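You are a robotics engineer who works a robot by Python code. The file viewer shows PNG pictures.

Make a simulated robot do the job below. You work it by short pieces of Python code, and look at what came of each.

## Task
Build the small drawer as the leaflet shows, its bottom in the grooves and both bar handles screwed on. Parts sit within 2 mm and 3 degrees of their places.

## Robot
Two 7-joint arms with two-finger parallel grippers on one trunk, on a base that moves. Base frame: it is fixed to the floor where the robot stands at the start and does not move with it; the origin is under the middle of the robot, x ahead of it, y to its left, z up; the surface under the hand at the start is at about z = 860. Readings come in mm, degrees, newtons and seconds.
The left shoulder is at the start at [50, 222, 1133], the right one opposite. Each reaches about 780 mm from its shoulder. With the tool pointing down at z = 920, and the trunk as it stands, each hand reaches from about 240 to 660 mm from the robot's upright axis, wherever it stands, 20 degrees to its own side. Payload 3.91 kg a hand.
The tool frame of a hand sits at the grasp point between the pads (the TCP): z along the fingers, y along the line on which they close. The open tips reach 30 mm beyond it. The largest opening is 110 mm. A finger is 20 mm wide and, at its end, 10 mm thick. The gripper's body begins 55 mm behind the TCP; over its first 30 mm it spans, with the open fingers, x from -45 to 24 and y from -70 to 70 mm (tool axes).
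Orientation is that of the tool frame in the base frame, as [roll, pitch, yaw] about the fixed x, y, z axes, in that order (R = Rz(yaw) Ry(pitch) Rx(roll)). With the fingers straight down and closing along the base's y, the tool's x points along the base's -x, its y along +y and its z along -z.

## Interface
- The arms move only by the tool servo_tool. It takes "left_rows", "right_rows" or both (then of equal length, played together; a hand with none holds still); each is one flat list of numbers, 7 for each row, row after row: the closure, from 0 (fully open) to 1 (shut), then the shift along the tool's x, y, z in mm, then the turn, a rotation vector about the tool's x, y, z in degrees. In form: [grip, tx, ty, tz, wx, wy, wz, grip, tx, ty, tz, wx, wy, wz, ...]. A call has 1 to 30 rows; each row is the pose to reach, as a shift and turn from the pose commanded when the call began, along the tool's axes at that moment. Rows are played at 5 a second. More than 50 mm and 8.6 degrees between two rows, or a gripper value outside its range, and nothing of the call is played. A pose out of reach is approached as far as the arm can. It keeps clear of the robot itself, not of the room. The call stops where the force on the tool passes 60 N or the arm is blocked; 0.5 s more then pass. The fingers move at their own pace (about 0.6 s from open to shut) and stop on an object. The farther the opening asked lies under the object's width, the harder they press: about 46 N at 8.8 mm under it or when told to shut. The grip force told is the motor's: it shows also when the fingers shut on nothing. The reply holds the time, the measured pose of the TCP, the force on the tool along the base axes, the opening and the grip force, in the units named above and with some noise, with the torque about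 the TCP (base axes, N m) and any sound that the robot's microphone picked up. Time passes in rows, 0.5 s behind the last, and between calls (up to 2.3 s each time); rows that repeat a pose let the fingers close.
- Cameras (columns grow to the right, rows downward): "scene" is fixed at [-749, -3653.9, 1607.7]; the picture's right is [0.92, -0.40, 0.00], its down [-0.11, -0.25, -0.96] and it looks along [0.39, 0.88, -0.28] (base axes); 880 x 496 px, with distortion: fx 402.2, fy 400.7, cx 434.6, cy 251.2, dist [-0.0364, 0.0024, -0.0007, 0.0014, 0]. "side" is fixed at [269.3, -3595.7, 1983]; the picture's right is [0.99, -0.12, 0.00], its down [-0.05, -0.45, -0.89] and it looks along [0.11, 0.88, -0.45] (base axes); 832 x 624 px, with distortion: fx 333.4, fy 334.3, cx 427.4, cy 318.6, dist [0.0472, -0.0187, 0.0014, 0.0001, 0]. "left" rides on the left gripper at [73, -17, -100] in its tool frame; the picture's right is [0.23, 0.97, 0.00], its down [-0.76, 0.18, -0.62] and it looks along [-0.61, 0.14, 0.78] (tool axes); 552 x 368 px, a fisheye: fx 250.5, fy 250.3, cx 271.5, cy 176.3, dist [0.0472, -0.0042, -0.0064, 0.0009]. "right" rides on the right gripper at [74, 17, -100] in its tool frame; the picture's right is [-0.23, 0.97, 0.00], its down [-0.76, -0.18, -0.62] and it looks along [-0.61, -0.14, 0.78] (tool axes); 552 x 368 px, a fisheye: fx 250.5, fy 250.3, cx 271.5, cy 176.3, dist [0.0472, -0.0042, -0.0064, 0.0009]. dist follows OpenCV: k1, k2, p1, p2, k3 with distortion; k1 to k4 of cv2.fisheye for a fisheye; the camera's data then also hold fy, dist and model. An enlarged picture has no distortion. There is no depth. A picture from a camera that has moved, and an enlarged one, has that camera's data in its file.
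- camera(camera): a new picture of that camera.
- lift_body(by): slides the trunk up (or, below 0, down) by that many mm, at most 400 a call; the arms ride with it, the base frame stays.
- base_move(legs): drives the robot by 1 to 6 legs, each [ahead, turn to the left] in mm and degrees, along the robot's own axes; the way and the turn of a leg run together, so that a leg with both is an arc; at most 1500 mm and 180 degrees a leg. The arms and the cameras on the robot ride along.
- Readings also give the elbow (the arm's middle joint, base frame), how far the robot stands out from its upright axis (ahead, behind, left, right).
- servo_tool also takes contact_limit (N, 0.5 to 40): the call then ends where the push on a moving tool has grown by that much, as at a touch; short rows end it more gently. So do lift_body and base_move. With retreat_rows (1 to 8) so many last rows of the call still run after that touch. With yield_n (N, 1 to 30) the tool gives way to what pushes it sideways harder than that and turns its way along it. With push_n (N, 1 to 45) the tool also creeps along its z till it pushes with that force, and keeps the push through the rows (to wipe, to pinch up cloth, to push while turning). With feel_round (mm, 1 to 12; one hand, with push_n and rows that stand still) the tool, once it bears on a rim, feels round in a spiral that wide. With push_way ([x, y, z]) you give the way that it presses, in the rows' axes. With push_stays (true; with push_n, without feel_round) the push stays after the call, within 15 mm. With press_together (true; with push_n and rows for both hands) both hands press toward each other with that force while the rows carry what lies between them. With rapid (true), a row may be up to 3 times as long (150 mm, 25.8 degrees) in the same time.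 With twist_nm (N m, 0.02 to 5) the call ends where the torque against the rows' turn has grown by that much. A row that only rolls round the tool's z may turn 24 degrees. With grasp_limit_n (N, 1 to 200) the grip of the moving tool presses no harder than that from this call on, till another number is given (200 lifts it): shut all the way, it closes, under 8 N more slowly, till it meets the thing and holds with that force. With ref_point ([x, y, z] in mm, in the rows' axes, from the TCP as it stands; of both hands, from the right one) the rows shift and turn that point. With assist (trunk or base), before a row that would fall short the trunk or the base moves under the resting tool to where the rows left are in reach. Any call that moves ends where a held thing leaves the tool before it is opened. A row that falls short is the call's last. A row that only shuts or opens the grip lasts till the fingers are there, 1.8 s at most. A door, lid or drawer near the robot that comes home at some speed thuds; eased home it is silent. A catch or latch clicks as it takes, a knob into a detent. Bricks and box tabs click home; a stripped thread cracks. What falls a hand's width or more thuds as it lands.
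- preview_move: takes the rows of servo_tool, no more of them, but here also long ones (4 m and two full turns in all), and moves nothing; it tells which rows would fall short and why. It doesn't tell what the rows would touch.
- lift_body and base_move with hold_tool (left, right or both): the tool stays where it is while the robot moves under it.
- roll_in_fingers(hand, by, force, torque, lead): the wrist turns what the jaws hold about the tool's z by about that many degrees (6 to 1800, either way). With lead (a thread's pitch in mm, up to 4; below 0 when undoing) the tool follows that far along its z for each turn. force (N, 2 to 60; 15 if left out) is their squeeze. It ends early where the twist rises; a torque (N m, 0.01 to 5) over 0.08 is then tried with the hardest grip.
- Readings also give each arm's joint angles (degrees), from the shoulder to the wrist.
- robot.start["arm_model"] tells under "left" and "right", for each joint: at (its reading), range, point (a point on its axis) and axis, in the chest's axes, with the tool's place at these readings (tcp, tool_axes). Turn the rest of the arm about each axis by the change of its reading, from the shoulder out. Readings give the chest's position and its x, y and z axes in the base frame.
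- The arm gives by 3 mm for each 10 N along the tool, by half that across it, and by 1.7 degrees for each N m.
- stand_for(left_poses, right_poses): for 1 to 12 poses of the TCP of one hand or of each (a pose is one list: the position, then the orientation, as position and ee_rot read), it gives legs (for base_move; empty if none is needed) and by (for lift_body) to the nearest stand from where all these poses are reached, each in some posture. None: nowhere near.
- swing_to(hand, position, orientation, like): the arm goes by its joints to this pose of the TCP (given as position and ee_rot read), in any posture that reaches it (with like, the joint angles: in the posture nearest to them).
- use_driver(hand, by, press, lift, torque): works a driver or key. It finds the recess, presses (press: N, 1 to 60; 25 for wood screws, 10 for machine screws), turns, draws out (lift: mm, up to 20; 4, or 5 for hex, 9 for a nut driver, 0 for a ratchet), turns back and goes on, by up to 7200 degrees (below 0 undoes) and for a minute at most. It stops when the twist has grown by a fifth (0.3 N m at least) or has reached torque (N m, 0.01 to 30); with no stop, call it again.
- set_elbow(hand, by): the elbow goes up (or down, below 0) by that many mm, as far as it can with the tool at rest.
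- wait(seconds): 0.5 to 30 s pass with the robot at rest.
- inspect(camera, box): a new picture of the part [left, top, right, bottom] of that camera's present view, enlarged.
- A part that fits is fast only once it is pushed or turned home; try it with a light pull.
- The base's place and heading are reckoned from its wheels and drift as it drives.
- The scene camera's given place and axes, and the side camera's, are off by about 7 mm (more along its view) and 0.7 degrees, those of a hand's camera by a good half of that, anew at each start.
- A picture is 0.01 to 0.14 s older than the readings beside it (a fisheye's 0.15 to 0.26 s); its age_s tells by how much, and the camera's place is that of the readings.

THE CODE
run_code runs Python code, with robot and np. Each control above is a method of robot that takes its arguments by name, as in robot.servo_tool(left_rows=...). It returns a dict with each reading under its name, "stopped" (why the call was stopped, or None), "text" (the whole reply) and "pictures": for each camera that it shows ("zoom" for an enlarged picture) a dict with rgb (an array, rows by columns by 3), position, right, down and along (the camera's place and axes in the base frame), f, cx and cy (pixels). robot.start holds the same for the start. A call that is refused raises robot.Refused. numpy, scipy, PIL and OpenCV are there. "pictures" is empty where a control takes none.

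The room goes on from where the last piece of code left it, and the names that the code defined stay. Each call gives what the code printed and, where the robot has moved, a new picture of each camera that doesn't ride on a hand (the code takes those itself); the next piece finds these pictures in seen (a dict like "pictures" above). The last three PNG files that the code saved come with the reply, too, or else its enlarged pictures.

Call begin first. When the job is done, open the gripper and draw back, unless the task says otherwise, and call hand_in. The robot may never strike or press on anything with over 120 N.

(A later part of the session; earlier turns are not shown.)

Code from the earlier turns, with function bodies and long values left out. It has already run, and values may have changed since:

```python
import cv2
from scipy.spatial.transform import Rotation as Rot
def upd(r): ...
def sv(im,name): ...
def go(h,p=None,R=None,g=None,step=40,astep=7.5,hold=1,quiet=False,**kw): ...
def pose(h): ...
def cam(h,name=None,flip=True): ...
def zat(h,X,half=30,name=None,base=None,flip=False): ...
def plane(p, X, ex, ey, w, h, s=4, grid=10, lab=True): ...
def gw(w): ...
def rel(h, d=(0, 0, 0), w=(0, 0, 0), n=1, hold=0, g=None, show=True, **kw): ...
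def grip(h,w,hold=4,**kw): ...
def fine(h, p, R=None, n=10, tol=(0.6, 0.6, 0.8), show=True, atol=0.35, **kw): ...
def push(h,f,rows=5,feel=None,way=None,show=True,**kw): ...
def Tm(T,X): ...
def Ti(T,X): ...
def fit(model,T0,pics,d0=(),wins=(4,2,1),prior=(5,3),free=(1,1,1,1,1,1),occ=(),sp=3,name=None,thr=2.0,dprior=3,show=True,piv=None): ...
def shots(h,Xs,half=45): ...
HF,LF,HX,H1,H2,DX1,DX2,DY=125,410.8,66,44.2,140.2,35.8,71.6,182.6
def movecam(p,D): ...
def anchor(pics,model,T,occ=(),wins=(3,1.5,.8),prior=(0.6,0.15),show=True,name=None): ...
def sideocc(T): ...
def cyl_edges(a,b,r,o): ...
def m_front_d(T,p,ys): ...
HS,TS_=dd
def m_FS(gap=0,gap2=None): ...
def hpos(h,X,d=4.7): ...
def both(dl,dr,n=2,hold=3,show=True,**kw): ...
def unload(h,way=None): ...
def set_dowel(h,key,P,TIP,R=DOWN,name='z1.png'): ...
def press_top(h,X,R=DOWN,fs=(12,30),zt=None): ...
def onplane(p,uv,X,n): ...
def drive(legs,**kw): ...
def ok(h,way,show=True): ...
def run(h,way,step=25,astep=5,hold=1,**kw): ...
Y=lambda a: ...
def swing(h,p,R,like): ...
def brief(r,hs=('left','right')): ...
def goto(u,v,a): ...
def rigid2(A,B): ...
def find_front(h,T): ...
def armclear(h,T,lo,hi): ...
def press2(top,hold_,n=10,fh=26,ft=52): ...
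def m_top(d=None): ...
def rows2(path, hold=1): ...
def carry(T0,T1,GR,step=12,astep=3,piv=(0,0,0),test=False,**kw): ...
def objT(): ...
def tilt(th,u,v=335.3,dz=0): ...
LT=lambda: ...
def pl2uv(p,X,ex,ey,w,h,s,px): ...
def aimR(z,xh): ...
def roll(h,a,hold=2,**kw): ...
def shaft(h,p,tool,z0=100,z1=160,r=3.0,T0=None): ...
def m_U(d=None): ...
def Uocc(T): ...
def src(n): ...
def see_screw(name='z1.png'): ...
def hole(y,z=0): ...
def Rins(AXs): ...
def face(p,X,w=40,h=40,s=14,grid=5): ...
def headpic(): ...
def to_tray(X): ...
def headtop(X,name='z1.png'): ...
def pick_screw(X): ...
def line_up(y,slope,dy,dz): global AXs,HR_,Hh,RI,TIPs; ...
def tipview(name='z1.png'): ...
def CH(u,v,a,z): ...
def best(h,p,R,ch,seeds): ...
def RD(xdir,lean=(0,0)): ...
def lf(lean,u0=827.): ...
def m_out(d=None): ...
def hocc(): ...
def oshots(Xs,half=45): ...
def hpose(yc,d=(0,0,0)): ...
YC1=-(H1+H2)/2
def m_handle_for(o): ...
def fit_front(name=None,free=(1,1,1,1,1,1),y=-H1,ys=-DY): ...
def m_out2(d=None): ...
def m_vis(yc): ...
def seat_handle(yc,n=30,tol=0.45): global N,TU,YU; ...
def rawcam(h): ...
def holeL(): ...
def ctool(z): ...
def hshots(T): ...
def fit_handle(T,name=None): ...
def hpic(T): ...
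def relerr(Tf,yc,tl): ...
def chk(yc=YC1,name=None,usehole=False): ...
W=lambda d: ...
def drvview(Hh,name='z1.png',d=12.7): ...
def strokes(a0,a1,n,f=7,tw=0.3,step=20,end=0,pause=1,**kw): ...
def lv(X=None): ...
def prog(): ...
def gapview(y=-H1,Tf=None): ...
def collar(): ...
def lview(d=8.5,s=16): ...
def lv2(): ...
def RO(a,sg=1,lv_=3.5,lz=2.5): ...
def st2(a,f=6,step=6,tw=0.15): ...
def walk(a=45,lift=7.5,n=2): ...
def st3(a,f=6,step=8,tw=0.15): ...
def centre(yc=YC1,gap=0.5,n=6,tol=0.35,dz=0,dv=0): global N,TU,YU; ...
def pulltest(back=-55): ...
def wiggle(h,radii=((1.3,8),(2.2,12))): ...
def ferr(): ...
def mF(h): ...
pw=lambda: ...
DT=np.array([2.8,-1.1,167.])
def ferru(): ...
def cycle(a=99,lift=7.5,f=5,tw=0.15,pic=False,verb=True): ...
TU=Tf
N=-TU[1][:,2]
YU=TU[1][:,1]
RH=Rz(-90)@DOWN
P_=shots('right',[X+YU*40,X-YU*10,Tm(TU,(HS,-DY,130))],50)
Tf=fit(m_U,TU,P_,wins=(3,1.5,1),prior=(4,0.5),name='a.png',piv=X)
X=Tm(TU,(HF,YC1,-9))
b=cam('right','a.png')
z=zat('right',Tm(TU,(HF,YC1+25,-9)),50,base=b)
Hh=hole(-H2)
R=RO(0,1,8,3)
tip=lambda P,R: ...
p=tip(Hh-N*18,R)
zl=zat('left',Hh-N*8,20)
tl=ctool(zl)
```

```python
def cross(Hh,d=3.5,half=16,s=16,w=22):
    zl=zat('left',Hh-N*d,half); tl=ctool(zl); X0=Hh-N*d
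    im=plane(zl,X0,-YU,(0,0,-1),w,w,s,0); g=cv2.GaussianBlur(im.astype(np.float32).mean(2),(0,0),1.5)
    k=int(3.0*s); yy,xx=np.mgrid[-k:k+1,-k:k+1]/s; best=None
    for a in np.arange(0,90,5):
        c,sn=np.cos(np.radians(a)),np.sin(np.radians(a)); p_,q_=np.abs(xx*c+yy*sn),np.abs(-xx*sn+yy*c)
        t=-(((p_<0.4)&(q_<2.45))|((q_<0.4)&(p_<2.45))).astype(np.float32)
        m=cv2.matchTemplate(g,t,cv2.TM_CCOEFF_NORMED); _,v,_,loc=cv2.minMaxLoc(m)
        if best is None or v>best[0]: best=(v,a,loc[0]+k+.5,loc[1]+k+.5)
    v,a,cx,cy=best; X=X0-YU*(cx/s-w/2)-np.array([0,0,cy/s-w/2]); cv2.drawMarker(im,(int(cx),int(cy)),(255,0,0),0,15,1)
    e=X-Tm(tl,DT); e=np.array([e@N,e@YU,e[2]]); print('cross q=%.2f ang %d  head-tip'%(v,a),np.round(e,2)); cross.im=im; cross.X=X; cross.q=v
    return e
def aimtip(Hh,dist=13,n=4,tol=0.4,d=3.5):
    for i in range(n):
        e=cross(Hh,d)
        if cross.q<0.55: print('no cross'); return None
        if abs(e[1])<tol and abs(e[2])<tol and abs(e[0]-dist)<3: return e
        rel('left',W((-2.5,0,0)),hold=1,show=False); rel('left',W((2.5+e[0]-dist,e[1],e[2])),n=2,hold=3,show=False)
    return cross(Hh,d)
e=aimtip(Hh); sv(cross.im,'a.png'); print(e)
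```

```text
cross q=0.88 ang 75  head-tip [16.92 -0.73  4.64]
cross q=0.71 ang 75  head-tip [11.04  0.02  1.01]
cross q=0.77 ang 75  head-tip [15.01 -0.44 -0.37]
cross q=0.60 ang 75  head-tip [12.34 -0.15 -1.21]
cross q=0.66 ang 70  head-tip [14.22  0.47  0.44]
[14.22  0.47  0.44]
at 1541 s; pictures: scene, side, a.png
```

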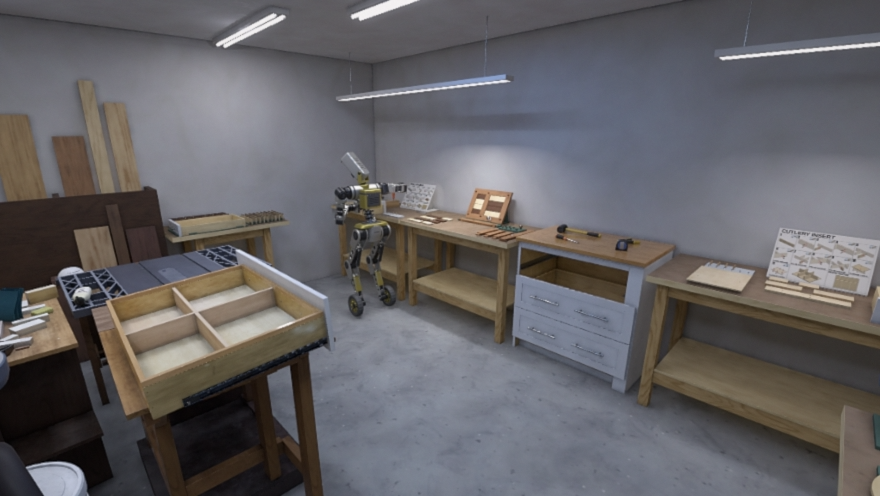

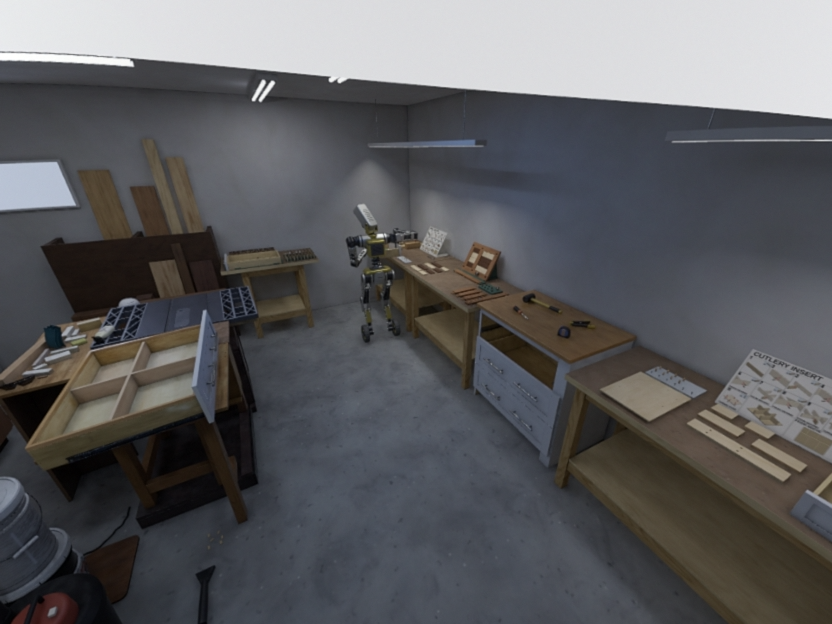

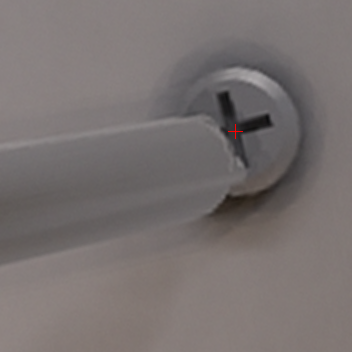

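```python
def barview():
    b=cam('right'); tl=ctool(b); X=Tm(tl,(0,38,19)); z=zat('right',X,95,base=b)
    return plane(z,Tm(tl,(0,28,19)),tl[1][:,0],tl[1][:,1],150,50,8,2)
b0=barview()
r=rel('left',W((10,0.2,0.2)),n=2,hold=2,contact_limit=3)
r=push('left',5,rows=5,way=N); prog(); i0=lview(3,16)
r=st2(50,f=6,step=6); prog(); i1=lview(3,16)
sv(np.hstack([i0,i1]),'a.png'); sv(b0,'b.png')
```

```text
t=1542 stop=None | l p=[305.6 229.6 935.6] z=[ 0.99  -0.135 -0.049] x=[-0.13 -0.99  0.02] F=[ 0.1  0.1 -0.3] T=[0.03 0.04 0.  ] w=26.4 g=46
t=1543 stop=None | l p=[310.5 229.3 935.3] z=[ 0.989 -0.14  -0.049] x=[-0.14 -0.99  0.02] F=[-5.8  1.  -0.1] T=[ 0.   -0.02 -0.07] w=26.4 g=46
dist 175.4 176.5 FL [-5.79  1.04 -0.1 ] TL [ 0.   -0.02 -0.07] FR [ 1.6  -0.58 -0.7 ] TR [0.34 0.11 0.16] j7 22.6
t=1545 stop=None | l p=[311.5 229.8 937.4] z=[ 0.989 -0.142 -0.04 ] x=[-0.12 -0.65 -0.75] F=[-5.4 -0.5  0.4] T=[-0.05 -0.15 -0.15] w=26.4 g=46
   right [ 3.66  0.69 -0.8 ] [0.04 0.09 0.24]
dist 176.6 176.1 FL [-5.39 -0.49  0.4 ] TL [-0.05 -0.15 -0.15] FR [ 3.66  0.69 -0.8 ] TR [0.04 0.09 0.24] j7 -28.0
at 1545 s; pictures: scene, side, a.png, b.png
```

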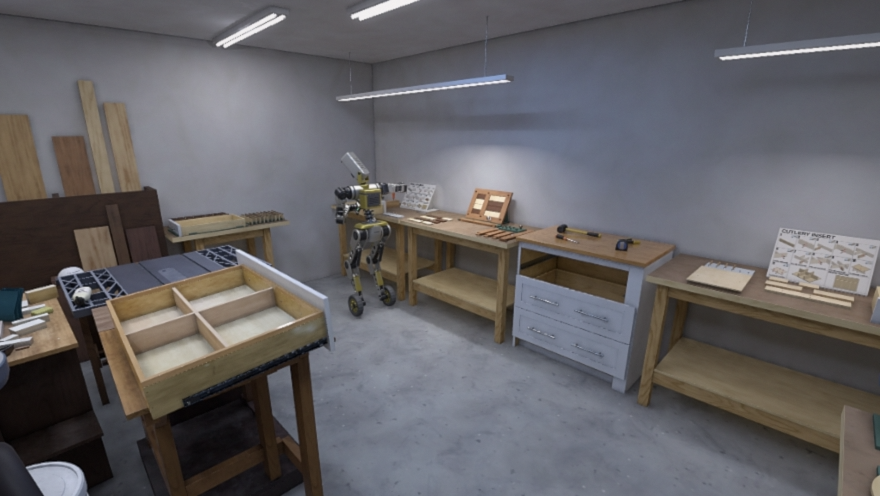

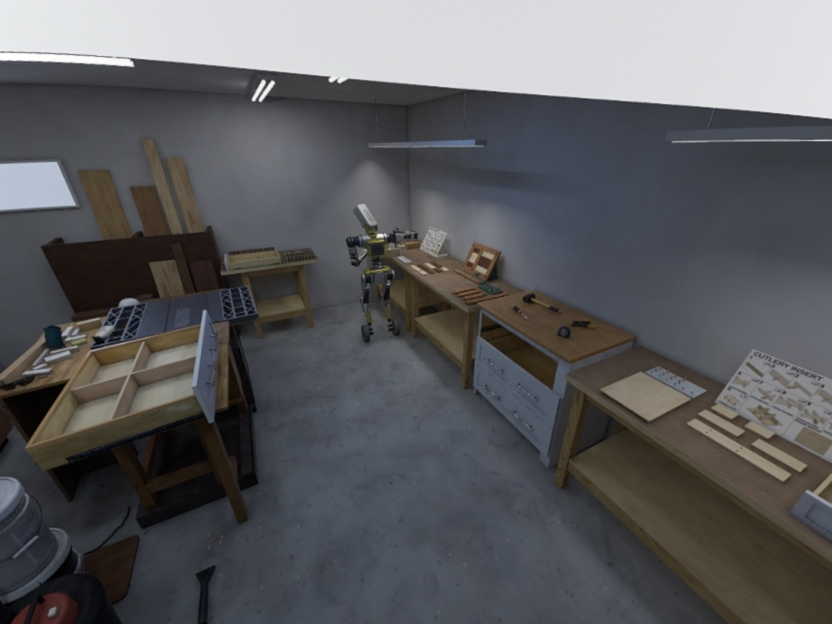

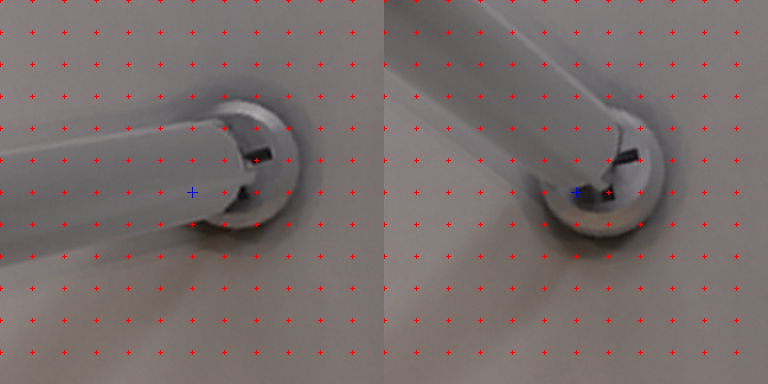

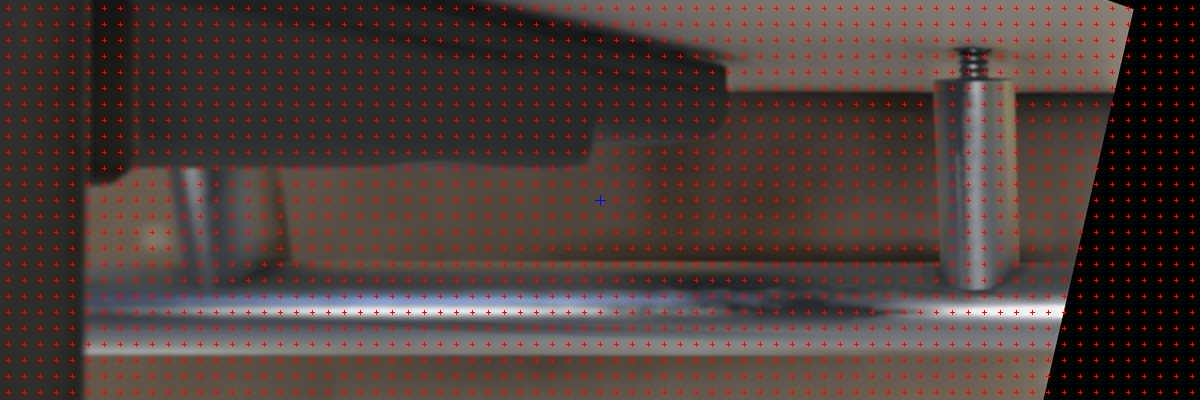

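```python
r=st2(-88,f=6,step=15,tw=None); prog(); i0=lview(3,16)
r=st2(88,f=7,step=6); prog(); i1=lview(3,16)
r=st2(-88,f=8,step=15,tw=None); prog(); i2=lview(3,16)
r=st2(88,f=8,step=8); prog(); i3=lview(3,16)
sv(np.hstack([i0,i1,i2,i3]),'a.png'); sv(barview(),'b.png')
```

```text
t=1547 stop=None | l p=[310.9 231.2 935.4] z=[ 0.989 -0.141 -0.054] x=[-0.08 -0.77  0.63] F=[-6.5 -0.5 -1.6] T=[ 0.03  0.25 -0.11] w=26.4 g=46
   right [ 4.15  0.3  -0.5 ] [-0.02  0.04  0.28]
dist 176.0 176.8 FL [-6.47 -0.52 -1.6 ] TL [ 0.03  0.25 -0.11] FR [ 4.15  0.3  -0.5 ] TR [-0.02  0.04  0.28] j7 60.5
t=1550 stop=None | l p=[311.7 230.4 936.1] z=[ 0.989 -0.144 -0.04 ] x=[-0.12 -0.65 -0.75] F=[-7.3 -0.1  0.4] T=[-0.05 -0.13 -0.15] w=26.4 g=46
   right [ 5.15 -0.17  0.  ] [0.11 0.15 0.31]
dist 176.2 178.1 FL [-7.28 -0.12  0.4 ] TL [-0.05 -0.13 -0.15] FR [ 5.15 -0.17  0.  ] TR [0.11 0.15 0.31] j7 -28.2
t=1552 stop=None | l p=[311.8 230.4 936.1] z=[ 0.988 -0.142 -0.055] x=[-0.08 -0.78  0.62] F=[-8.3  0.3 -1. ] T=[ 0.04  0.1  -0.24] w=26.4 g=46
   right [5.1  0.27 0.1 ] [0.1  0.05 0.32]
dist 176.9 178.1 FL [-8.31  0.26 -1.  ] TL [ 0.04  0.1  -0.24] FR [5.1  0.27 0.1 ] TR [0.1  0.05 0.32] j7 60.2
t=1555 stop=None | l p=[311.7 230.6 937.1] z=[ 0.988 -0.146 -0.041] x=[-0.13 -0.64 -0.75] F=[-8.5 -1.3  0.2] T=[-0.03 -0.08 -0.35] w=26.4 g=47
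   right [ 6.18  1.48 -0.3 ] [0.06 0.13 0.34]
dist 175.6 178.3 FL [-8.54 -1.25  0.2 ] TL [-0.03 -0.08 -0.35] FR [ 6.18  1.48 -0.3 ] TR [0.06 0.13 0.34] j7 -28.1
at 1555 s; pictures: scene, side, a.png, b.png
```

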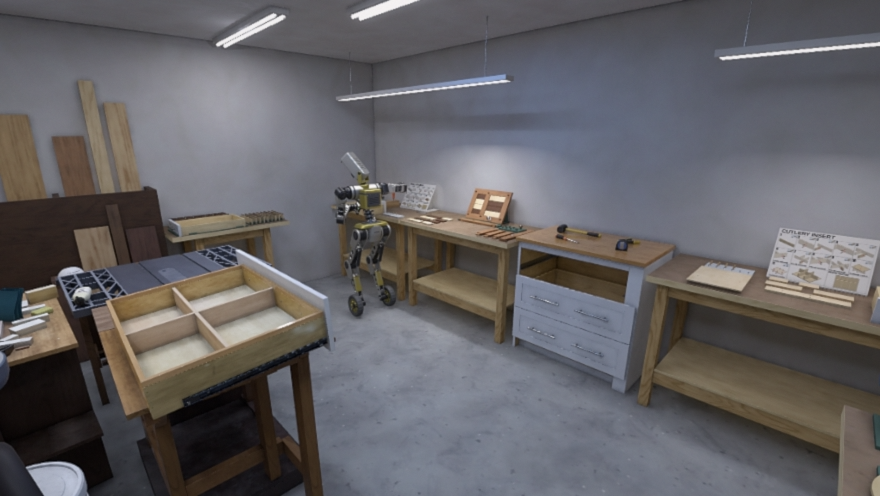

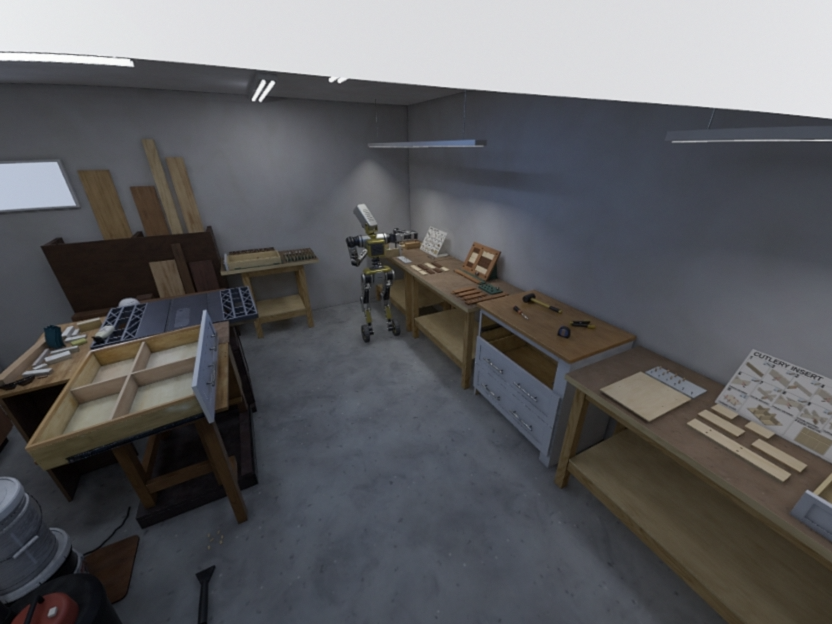

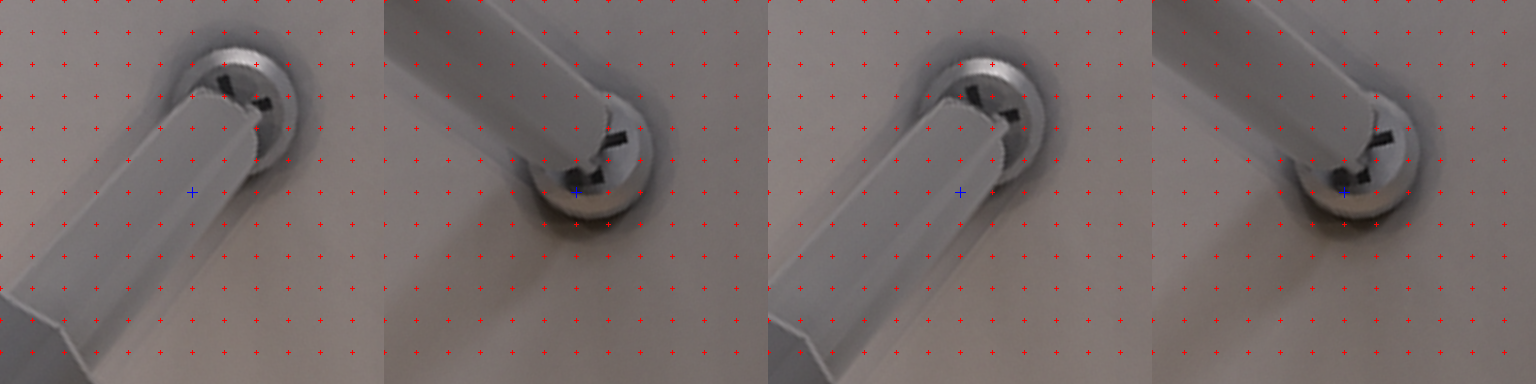

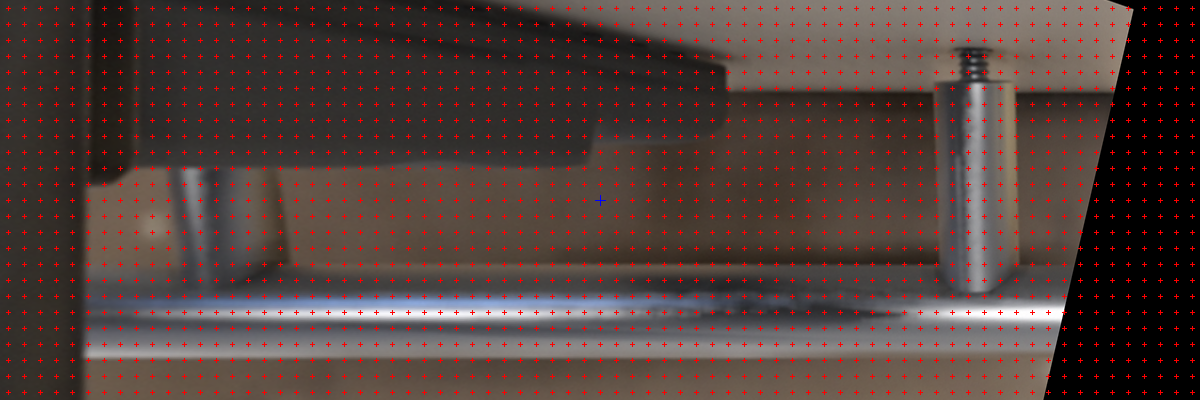

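```python
r=st2(-45,f=8,step=15,tw=None); i0=lview(3,20)
r=st2(45,f=8,step=8); prog(); i1=lview(3,20)
r=st2(-45,f=8,step=15,tw=None); i2=lview(3,20)
sv(np.hstack([i0,i1,i2]),'a.png')
```

```text
t=1556 stop=None | l p=[312.4 231.3 935.3] z=[ 0.989 -0.142 -0.047] x=[-0.15 -0.99 -0.07] F=[-9.8 -0.1 -0.5] T=[ 0.02  0.02 -0.18] w=26.4 g=46
   right [5.9  0.72 0.4 ] [0.06 0.11 0.32]
t=1558 stop=None | l p=[312.1 231.1 936.6] z=[ 0.988 -0.148 -0.039] x=[-0.13 -0.64 -0.75] F=[-9.   0.2  0.8] T=[-0.04 -0.13 -0.24] w=26.4 g=46
   right [ 7.19  1.32 -0.4 ] [0.09 0.02 0.3 ]
dist 176.2 178.1 FL [-8.98  0.18  0.8 ] TL [-0.04 -0.13 -0.24] FR [ 7.19  1.32 -0.4 ] TR [0.09 0.02 0.3 ] j7 -28.5
t=1559 stop=None | l p=[311.5 229.8 935.8] z=[ 0.989 -0.141 -0.047] x=[-0.14 -0.99 -0.07] F=[-8.1  1.5 -0.4] T=[ 0.01  0.07 -0.05] w=26.4 g=46
   right [6.09 0.66 0.1 ] [0.22 0.11 0.32]
at 1559 s; pictures: scene, side, a.png
```

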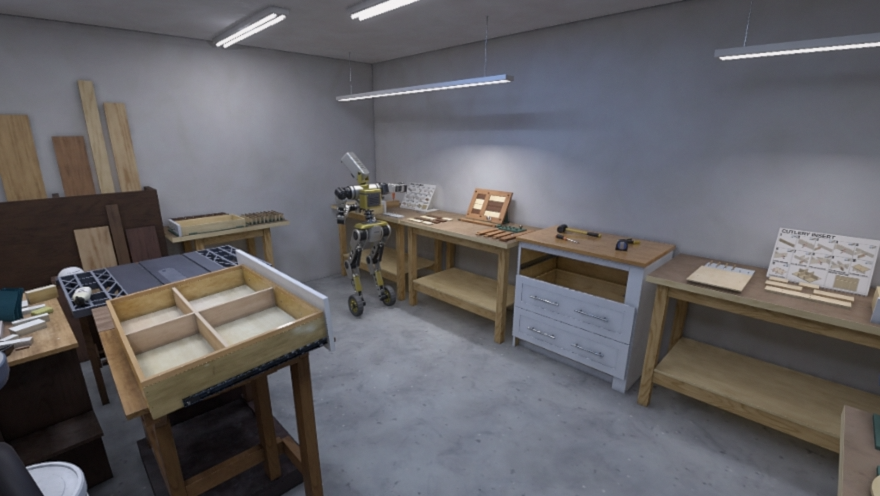

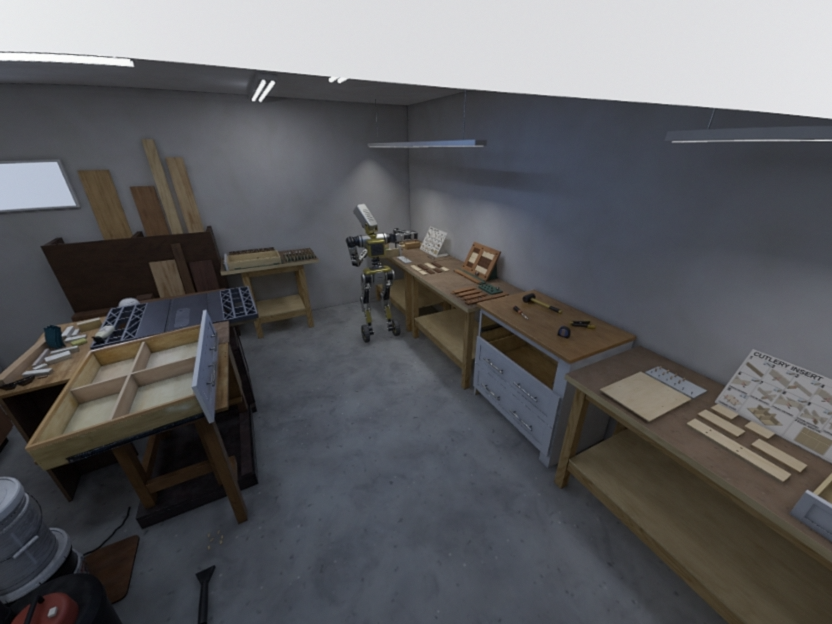

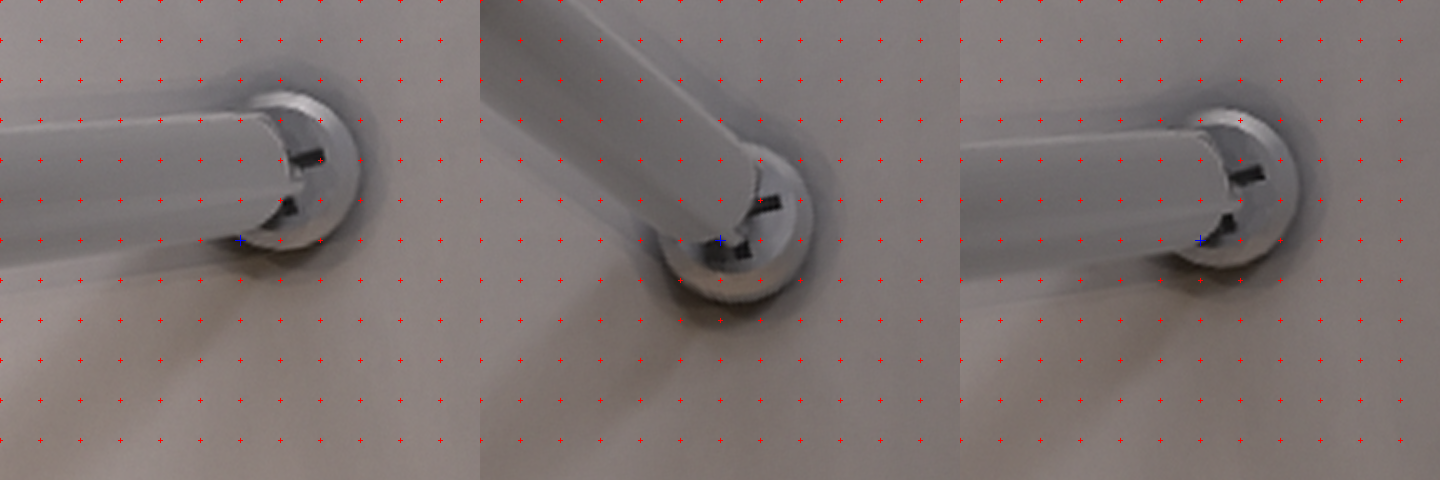

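```python
def rollnow(R0=None):
    R0=RO(0,1,8,3) if R0 is None else R0; Q=R0.T@pose('left')[1]; return np.degrees(np.arctan2(Q[1,0],Q[0,0]))
print(rollnow())
r=st2(53,f=4,step=4); print(rollnow()); prog(); i0=lview(3,20)
sv(np.hstack([i0]),'a.png')
```

```text
4.892499327634166
t=1562 stop=None | l p=[311.5 229.5 936.2] z=[ 0.988 -0.15  -0.036] x=[-0.11 -0.53 -0.84] F=[-4.1 -0.5  0.9] T=[-0.03 -0.18 -0.19] w=26.4 g=46
   right [5.49 1.62 0.9 ] [-0.26  0.04  0.28]
57.76328261518726
dist 176.3 178.6 FL [-4.13 -0.52  0.9 ] TL [-0.03 -0.18 -0.19] FR [5.49 1.62 0.9 ] TR [-0.26  0.04  0.28] j7 -36.7
at 1562 s; pictures: scene, side, a.png
```

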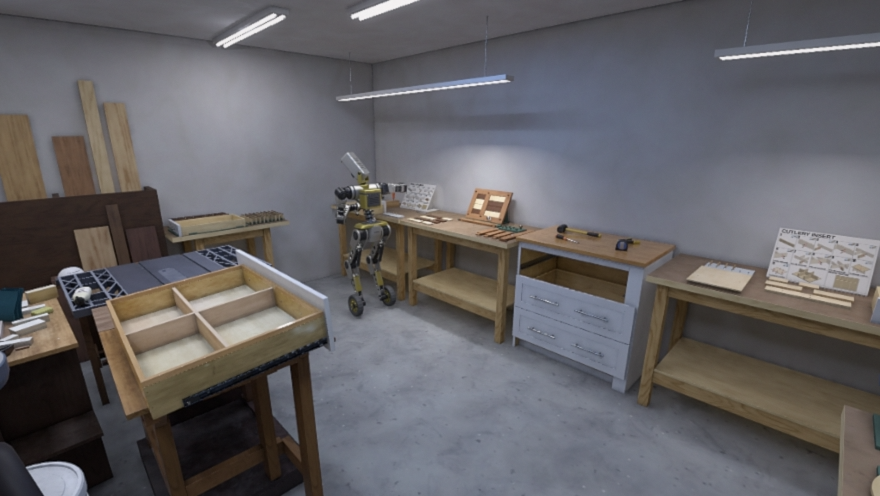

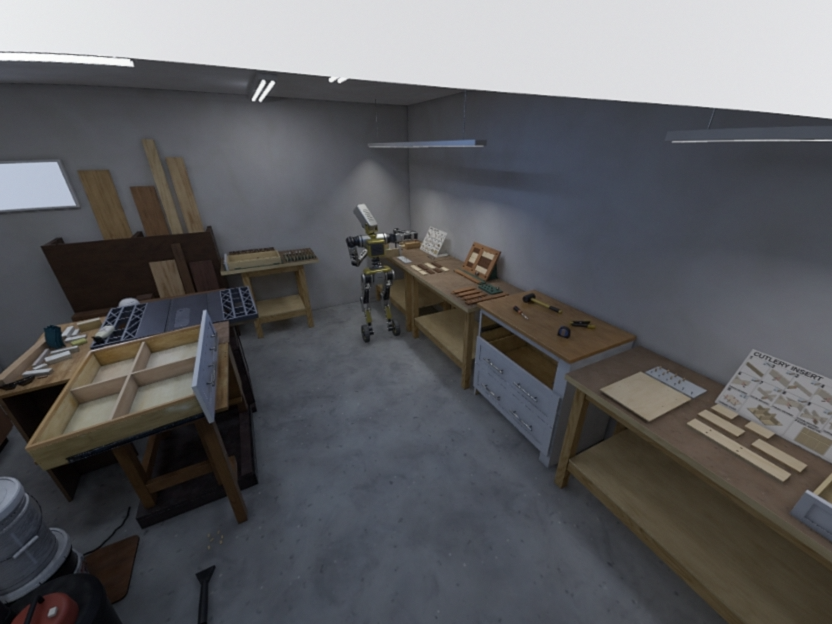

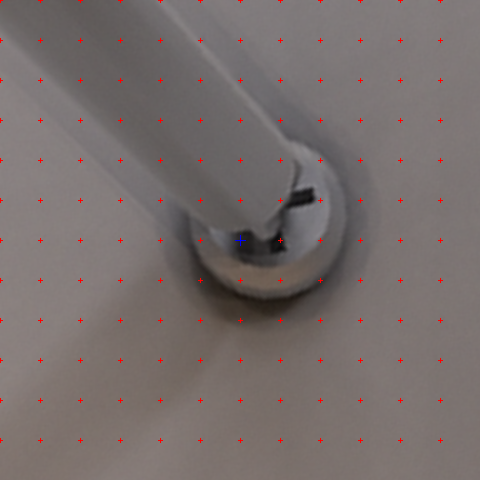

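```python
def rub(c=(0,0),rad=(1.2,2.0),f=3,rl=0,amp=0):
    R0=pose('left')[1]; rows=[]; pts=[]
    for r_ in rad: pts+=[(r_*np.cos(t),r_*np.sin(t)) for t in np.linspace(0,2*np.pi,11,endpoint=False)]
    pts+=[(0,0)]*3
    for i,(a,b) in enumerate(pts): rows+=[1.0]+[float(x) for x in R0.T@((a+c[0])*YU+[0,0,b+c[1]])]+[0,0,float(rl+(amp*np.sin(i*1.3) if i<len(pts)-3 else 0))]
    return upd(robot.servo_tool(left_rows=rows,push_n=f,push_way=pw()))
r=rub((0.8,-0.2),rl=-4,amp=4); brief(r,('left',)); prog(); i0=lview(3,20); sv(i0,'a.png')
```

```text
t=1567 stop=None | l p=[311.4 230.3 936.1] z=[ 0.988 -0.15  -0.045] x=[-0.13 -0.58 -0.8 ] F=[-3.9 -0.7  0. ] T=[-0.04 -0.09 -0.23] w=26.4 g=46
dist 175.8 178.1 FL [-3.88 -0.72  0.  ] TL [-0.04 -0.09 -0.23] FR [ 3.9   0.49 -0.1 ] TR [0.12 0.09 0.28] j7 -32.6
at 1567 s; pictures: scene, side, a.png
```

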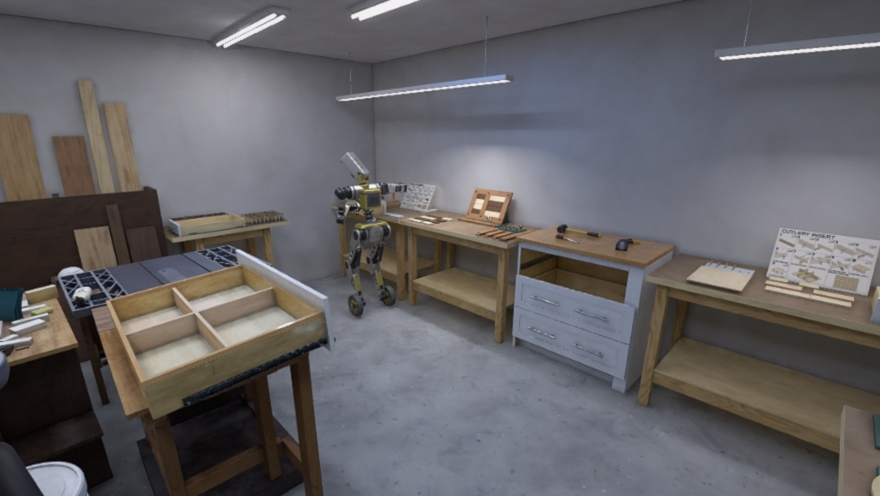

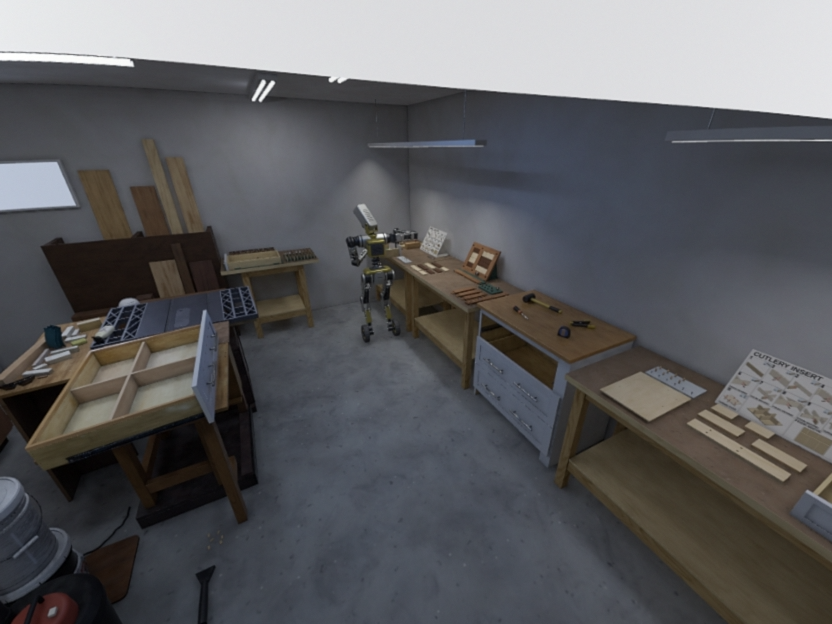

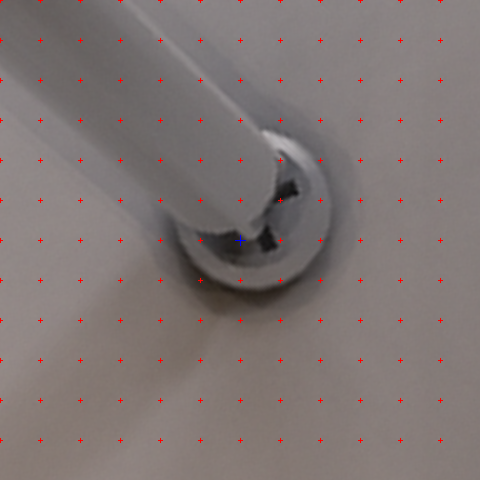

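```python
def turn_tip(R1,f=None,n=None,hold=2,dt=(1.6,0,167),**kw):
    R0=pose('left')[1]; w=np.degrees(Rot.from_matrix(R0.T@R1).as_rotvec()); n=n or int(max(2,np.ceil(np.linalg.norm(w)/3))); rows=[]
    for i in list(range(1,n+1))+[n]*hold: rows+=[1.0,0,0,0]+[float(x) for x in w*i/n]
    if f: kw.update(push_n=f,push_way=pw())
    r=upd(robot.servo_tool(left_rows=rows,ref_point=[float(x) for x in dt],**kw)); brief(r,('left',)); return r
turn_tip(RO(40,1,5,5),f=3); prog(); i0=lview(3,20)
r=rub((0,0),rad=(1.0,1.6),f=4,rl=0,amp=5); brief(r,('left',)); prog(); i1=lview(3,20); sv(np.hstack([i0,i1]),'a.png')
```

```text
t=1568 stop=None | l p=[313.  219.4 942.2] z=[ 0.994 -0.077 -0.081] x=[-0.11 -0.77 -0.63] F=[-3.1 -1.4  0.7] T=[-0.02 -0.13 -0.21] w=26.4 g=46
dist 175.6 176.4 FL [-3.08 -1.43  0.7 ] TL [-0.02 -0.13 -0.21] FR [ 3.26 -0.12  0.5 ] TR [0.07 0.06 0.18] j7 -9.6
t=1574 stop=None | l p=[313.1 219.6 942.6] z=[ 0.993 -0.077 -0.085] x=[-0.11 -0.77 -0.63] F=[-4.5 -0.5  0.7] T=[-0.04 -0.09 -0.27] w=26.4 g=45
dist 174.0 176.3 FL [-4.54 -0.48  0.7 ] TL [-0.04 -0.09 -0.27] FR [ 3.84  0.31 -0.1 ] TR [0.08 0.09 0.2 ] j7 -9.4
at 1574 s; pictures: scene, side, a.png
```

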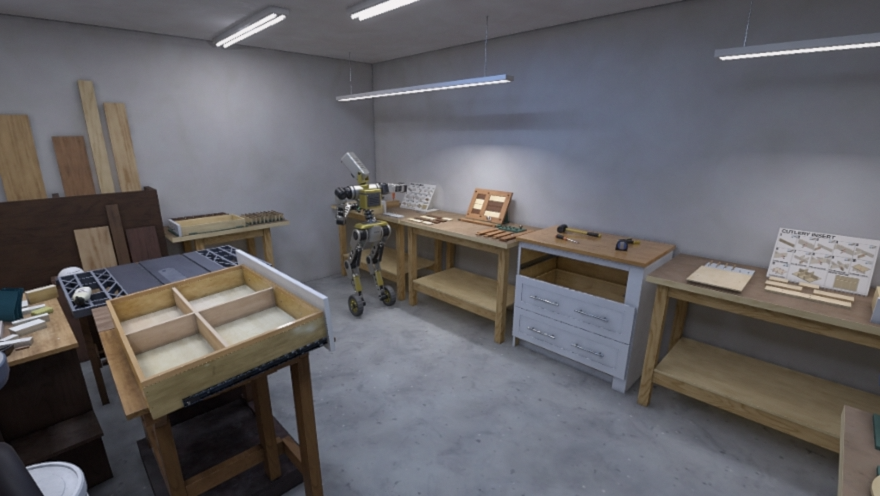

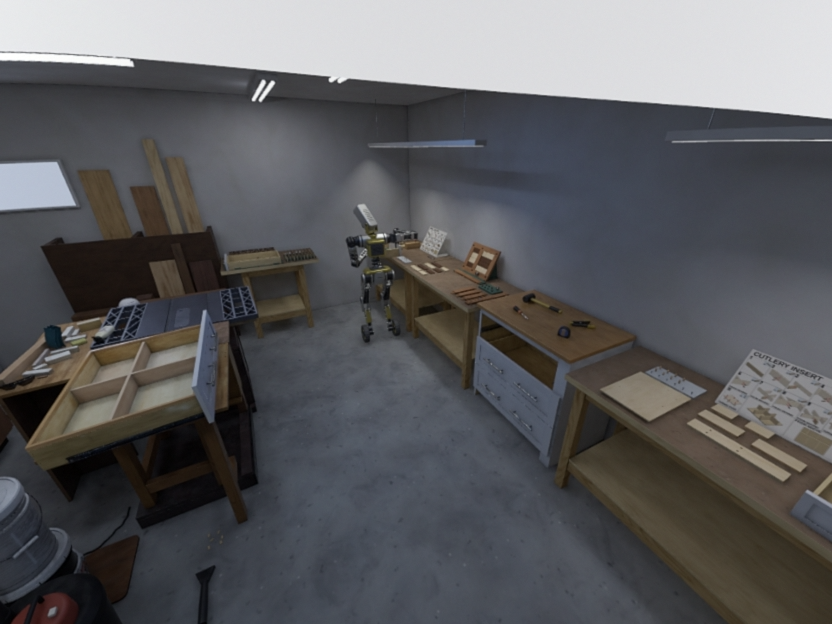

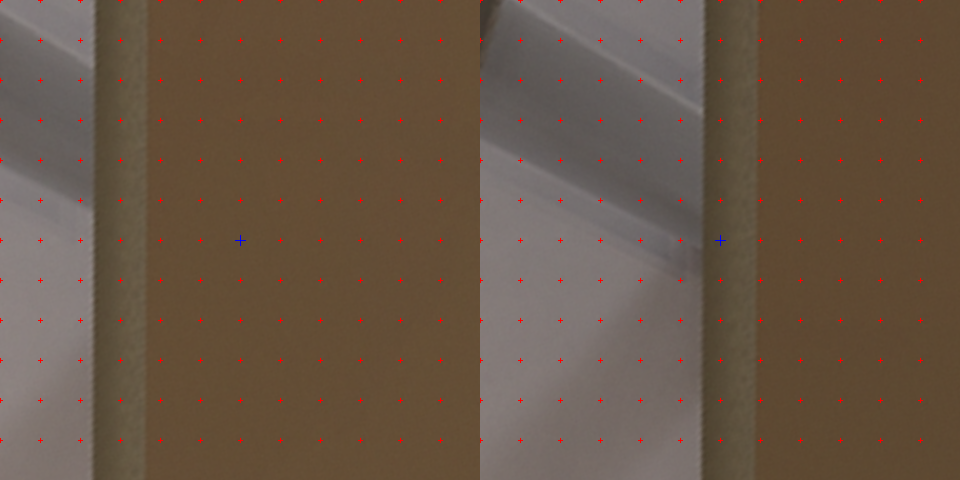

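```python
turn_tip(RO(40,1,8,4),f=7); prog(); i0=lview(3,20)
r=st2(-45,f=8,step=15,tw=None); i1=lview(3,20)
r=st2(45,f=8,step=8); prog(); i2=lview(3,20)
sv(np.hstack([i0,i1,i2]),'a.png')
```

```text
t=1575 stop=None | l p=[313.  231.2 938.1] z=[ 0.988 -0.141 -0.064] x=[-0.15 -0.76 -0.63] F=[-7.3 -0.2  2. ] T=[-0.03 -0.17 -0.28] w=26.4 g=46
dist 175.6 177.2 FL [-7.31 -0.21  2.  ] TL [-0.03 -0.17 -0.28] FR [6.41 0.65 0.5 ] TR [0.06 0.12 0.3 ] j7 -16.1
t=1576 stop=None | l p=[312.2 231.5 937.4] z=[ 0.987 -0.141 -0.073] x=[-0.13 -0.99  0.1 ] F=[-9.5 -0.7 -0.6] T=[ 0.    0.12 -0.22] w=26.4 g=46
   right [ 6.31  0.37 -0.1 ] [0.06 0.18 0.36]
t=1578 stop=None | l p=[312.8 229.7 939.6] z=[ 0.987 -0.144 -0.069] x=[-0.16 -0.76 -0.63] F=[-7.7 -0.8  0.8] T=[-0.06 -0.12 -0.31] w=26.4 g=46
   right [ 6.4   0.33 -0.3 ] [0.05 0.13 0.35]
dist 176.2 177.4 FL [-7.74 -0.8   0.8 ] TL [-0.06 -0.12 -0.31] FR [ 6.4   0.33 -0.3 ] TR [0.05 0.13 0.35] j7 -15.5
at 1578 s; pictures: scene, side, a.png
```

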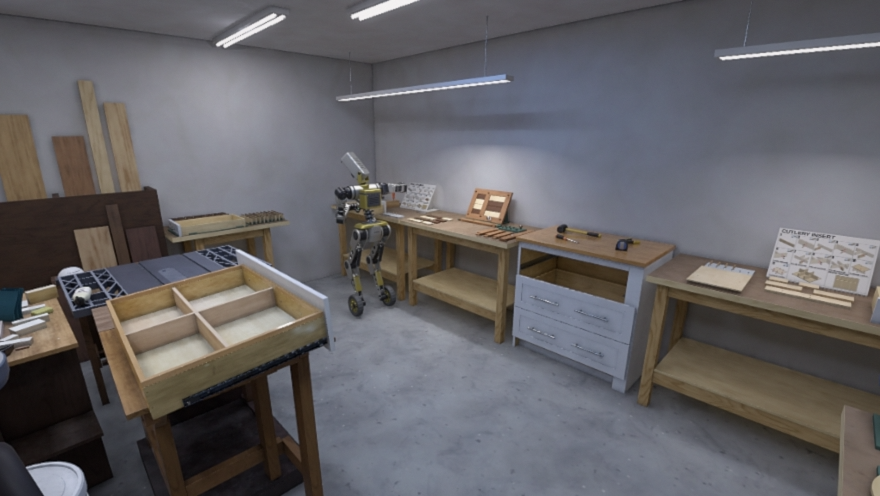

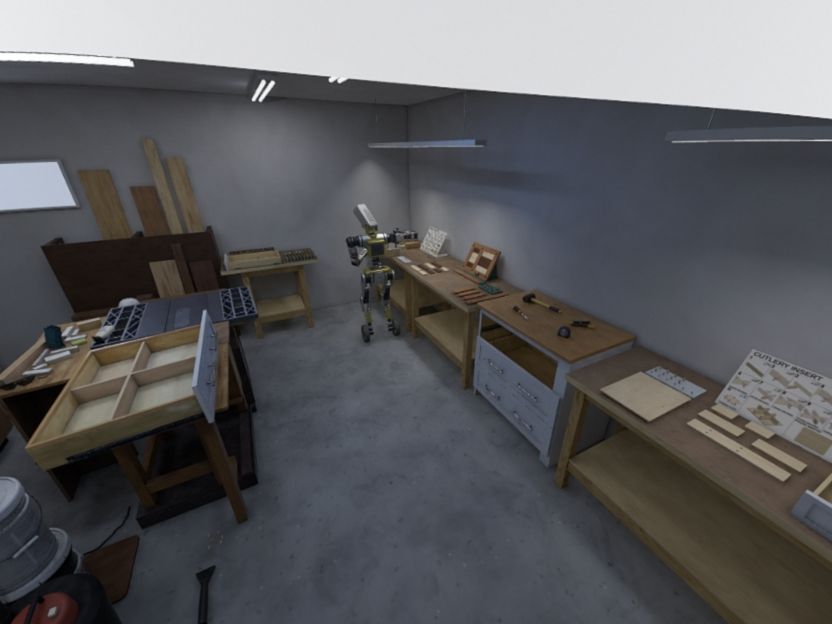

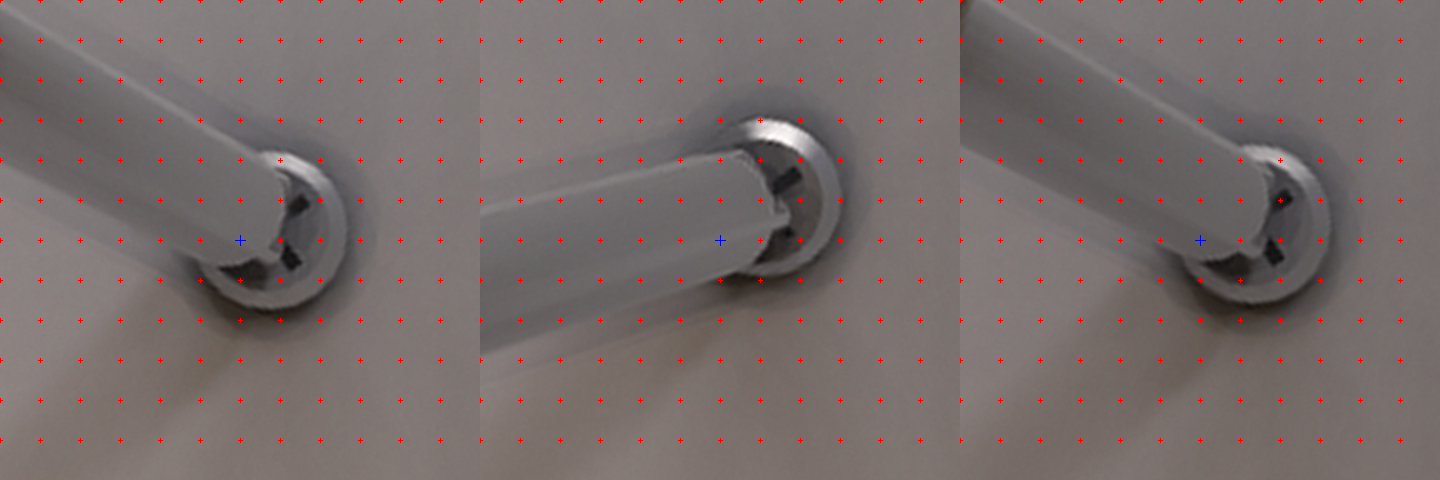

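```python
def dist(n=3):
    d=[]
    for i in range(n):
        a=cam('left'); b=cam('right'); d.append((ctool(b)[0]-Tm(ctool(a),(1.6,0,167)))@N)
    return np.round(np.mean(d),1)
print('tip to board middle',dist(),dist())
b0=barview()
turn_tip(RO(33,1,3.5,4),f=4); print(dist())
r=rub((0,0),rad=(1.0,1.5),f=5,rl=0,amp=4); brief(r,('left',)); print(dist())
r=push('left',8,rows=4); print(dist())
r=st3(-50,f=8,step=12,tw=None); print(dist()); i0=lview(3,20)
r=st3(50,f=8,step=10); print(dist())
r=st3(-50,f=8,step=12,tw=None); print(dist()); i1=lview(3,20)
sv(np.hstack([i0,i1]),'a.png')
```

```text
tip to board middle 11.7 11.7
t=1579 stop=None | l p=[313.3 214.6 938. ] z=[ 0.997 -0.053 -0.063] x=[-0.08 -0.84 -0.54] F=[-3.6  0.6 -0.1] T=[-0.03 -0.08 -0.21] w=26.4 g=46
8.4
t=1584 stop=None | l p=[313.4 214.6 938.5] z=[ 0.997 -0.051 -0.066] x=[-0.08 -0.83 -0.55] F=[-5.3 -0.4  0.7] T=[ 0.02 -0.13 -0.16] w=26.4 g=46
8.4
t=1585 stop=None | l p=[313.4 214.8 938.4] z=[ 0.997 -0.051 -0.066] x=[-0.08 -0.83 -0.55] F=[-9.7 -0.9 -0.4] T=[-0.02 -0.08 -0.19] w=26.4 g=46
8.4
t=1587 stop=stopped in row 4 (right hand): the arm was blocked | l p=[311.6 217.2 937.2] z=[ 0.996 -0.057 -0.069] x=[-0.07 -0.98 -0.19] F=[-0.2 -0.2  0.9] T=[-0.02 -0.07  0.  ] w=26.4 g=46
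   the left upper arm leant on something, up to 71 N / hardest press of base, trunk or arm so far: 71 N
   right [ 1.36 -0.07 -0.1 ] [ 0.   -0.02 -0.02]
10.3
t=1588 stop=stopped in row 6 (left hand): the torque grew by the amount asked | l p=[314.8 216.7 939.8] z=[ 0.996 -0.064 -0.064] x=[-0.09 -0.54 -0.84] F=[-0.7  1.3  1. ] T=[-0.05  0.06 -0.05] w=26.4 g=47
   the left upper arm leant on something, up to 30 N / hardest press of base, trunk or arm so far: 71 N
   right [ 0.3  -0.64 -0.5 ] [-0.02  0.02  0.  ]
10.1
t=1590 stop=None | l p=[316.1 217.6 937.7] z=[ 0.996 -0.064 -0.067] x=[-0.07 -0.99 -0.13] F=[-8.2  0.3 -0.7] T=[ 0.01  0.07 -0.03] w=26.4 g=46
   hardest press of base, trunk or arm so far: 71 N
   right [5.17 0.46 0.4 ] [-0.01  0.15  0.22]
8.2
at 1590 s; hardest press of base, trunk or arm so far: 71 N; pictures: scene, side, a.png
```

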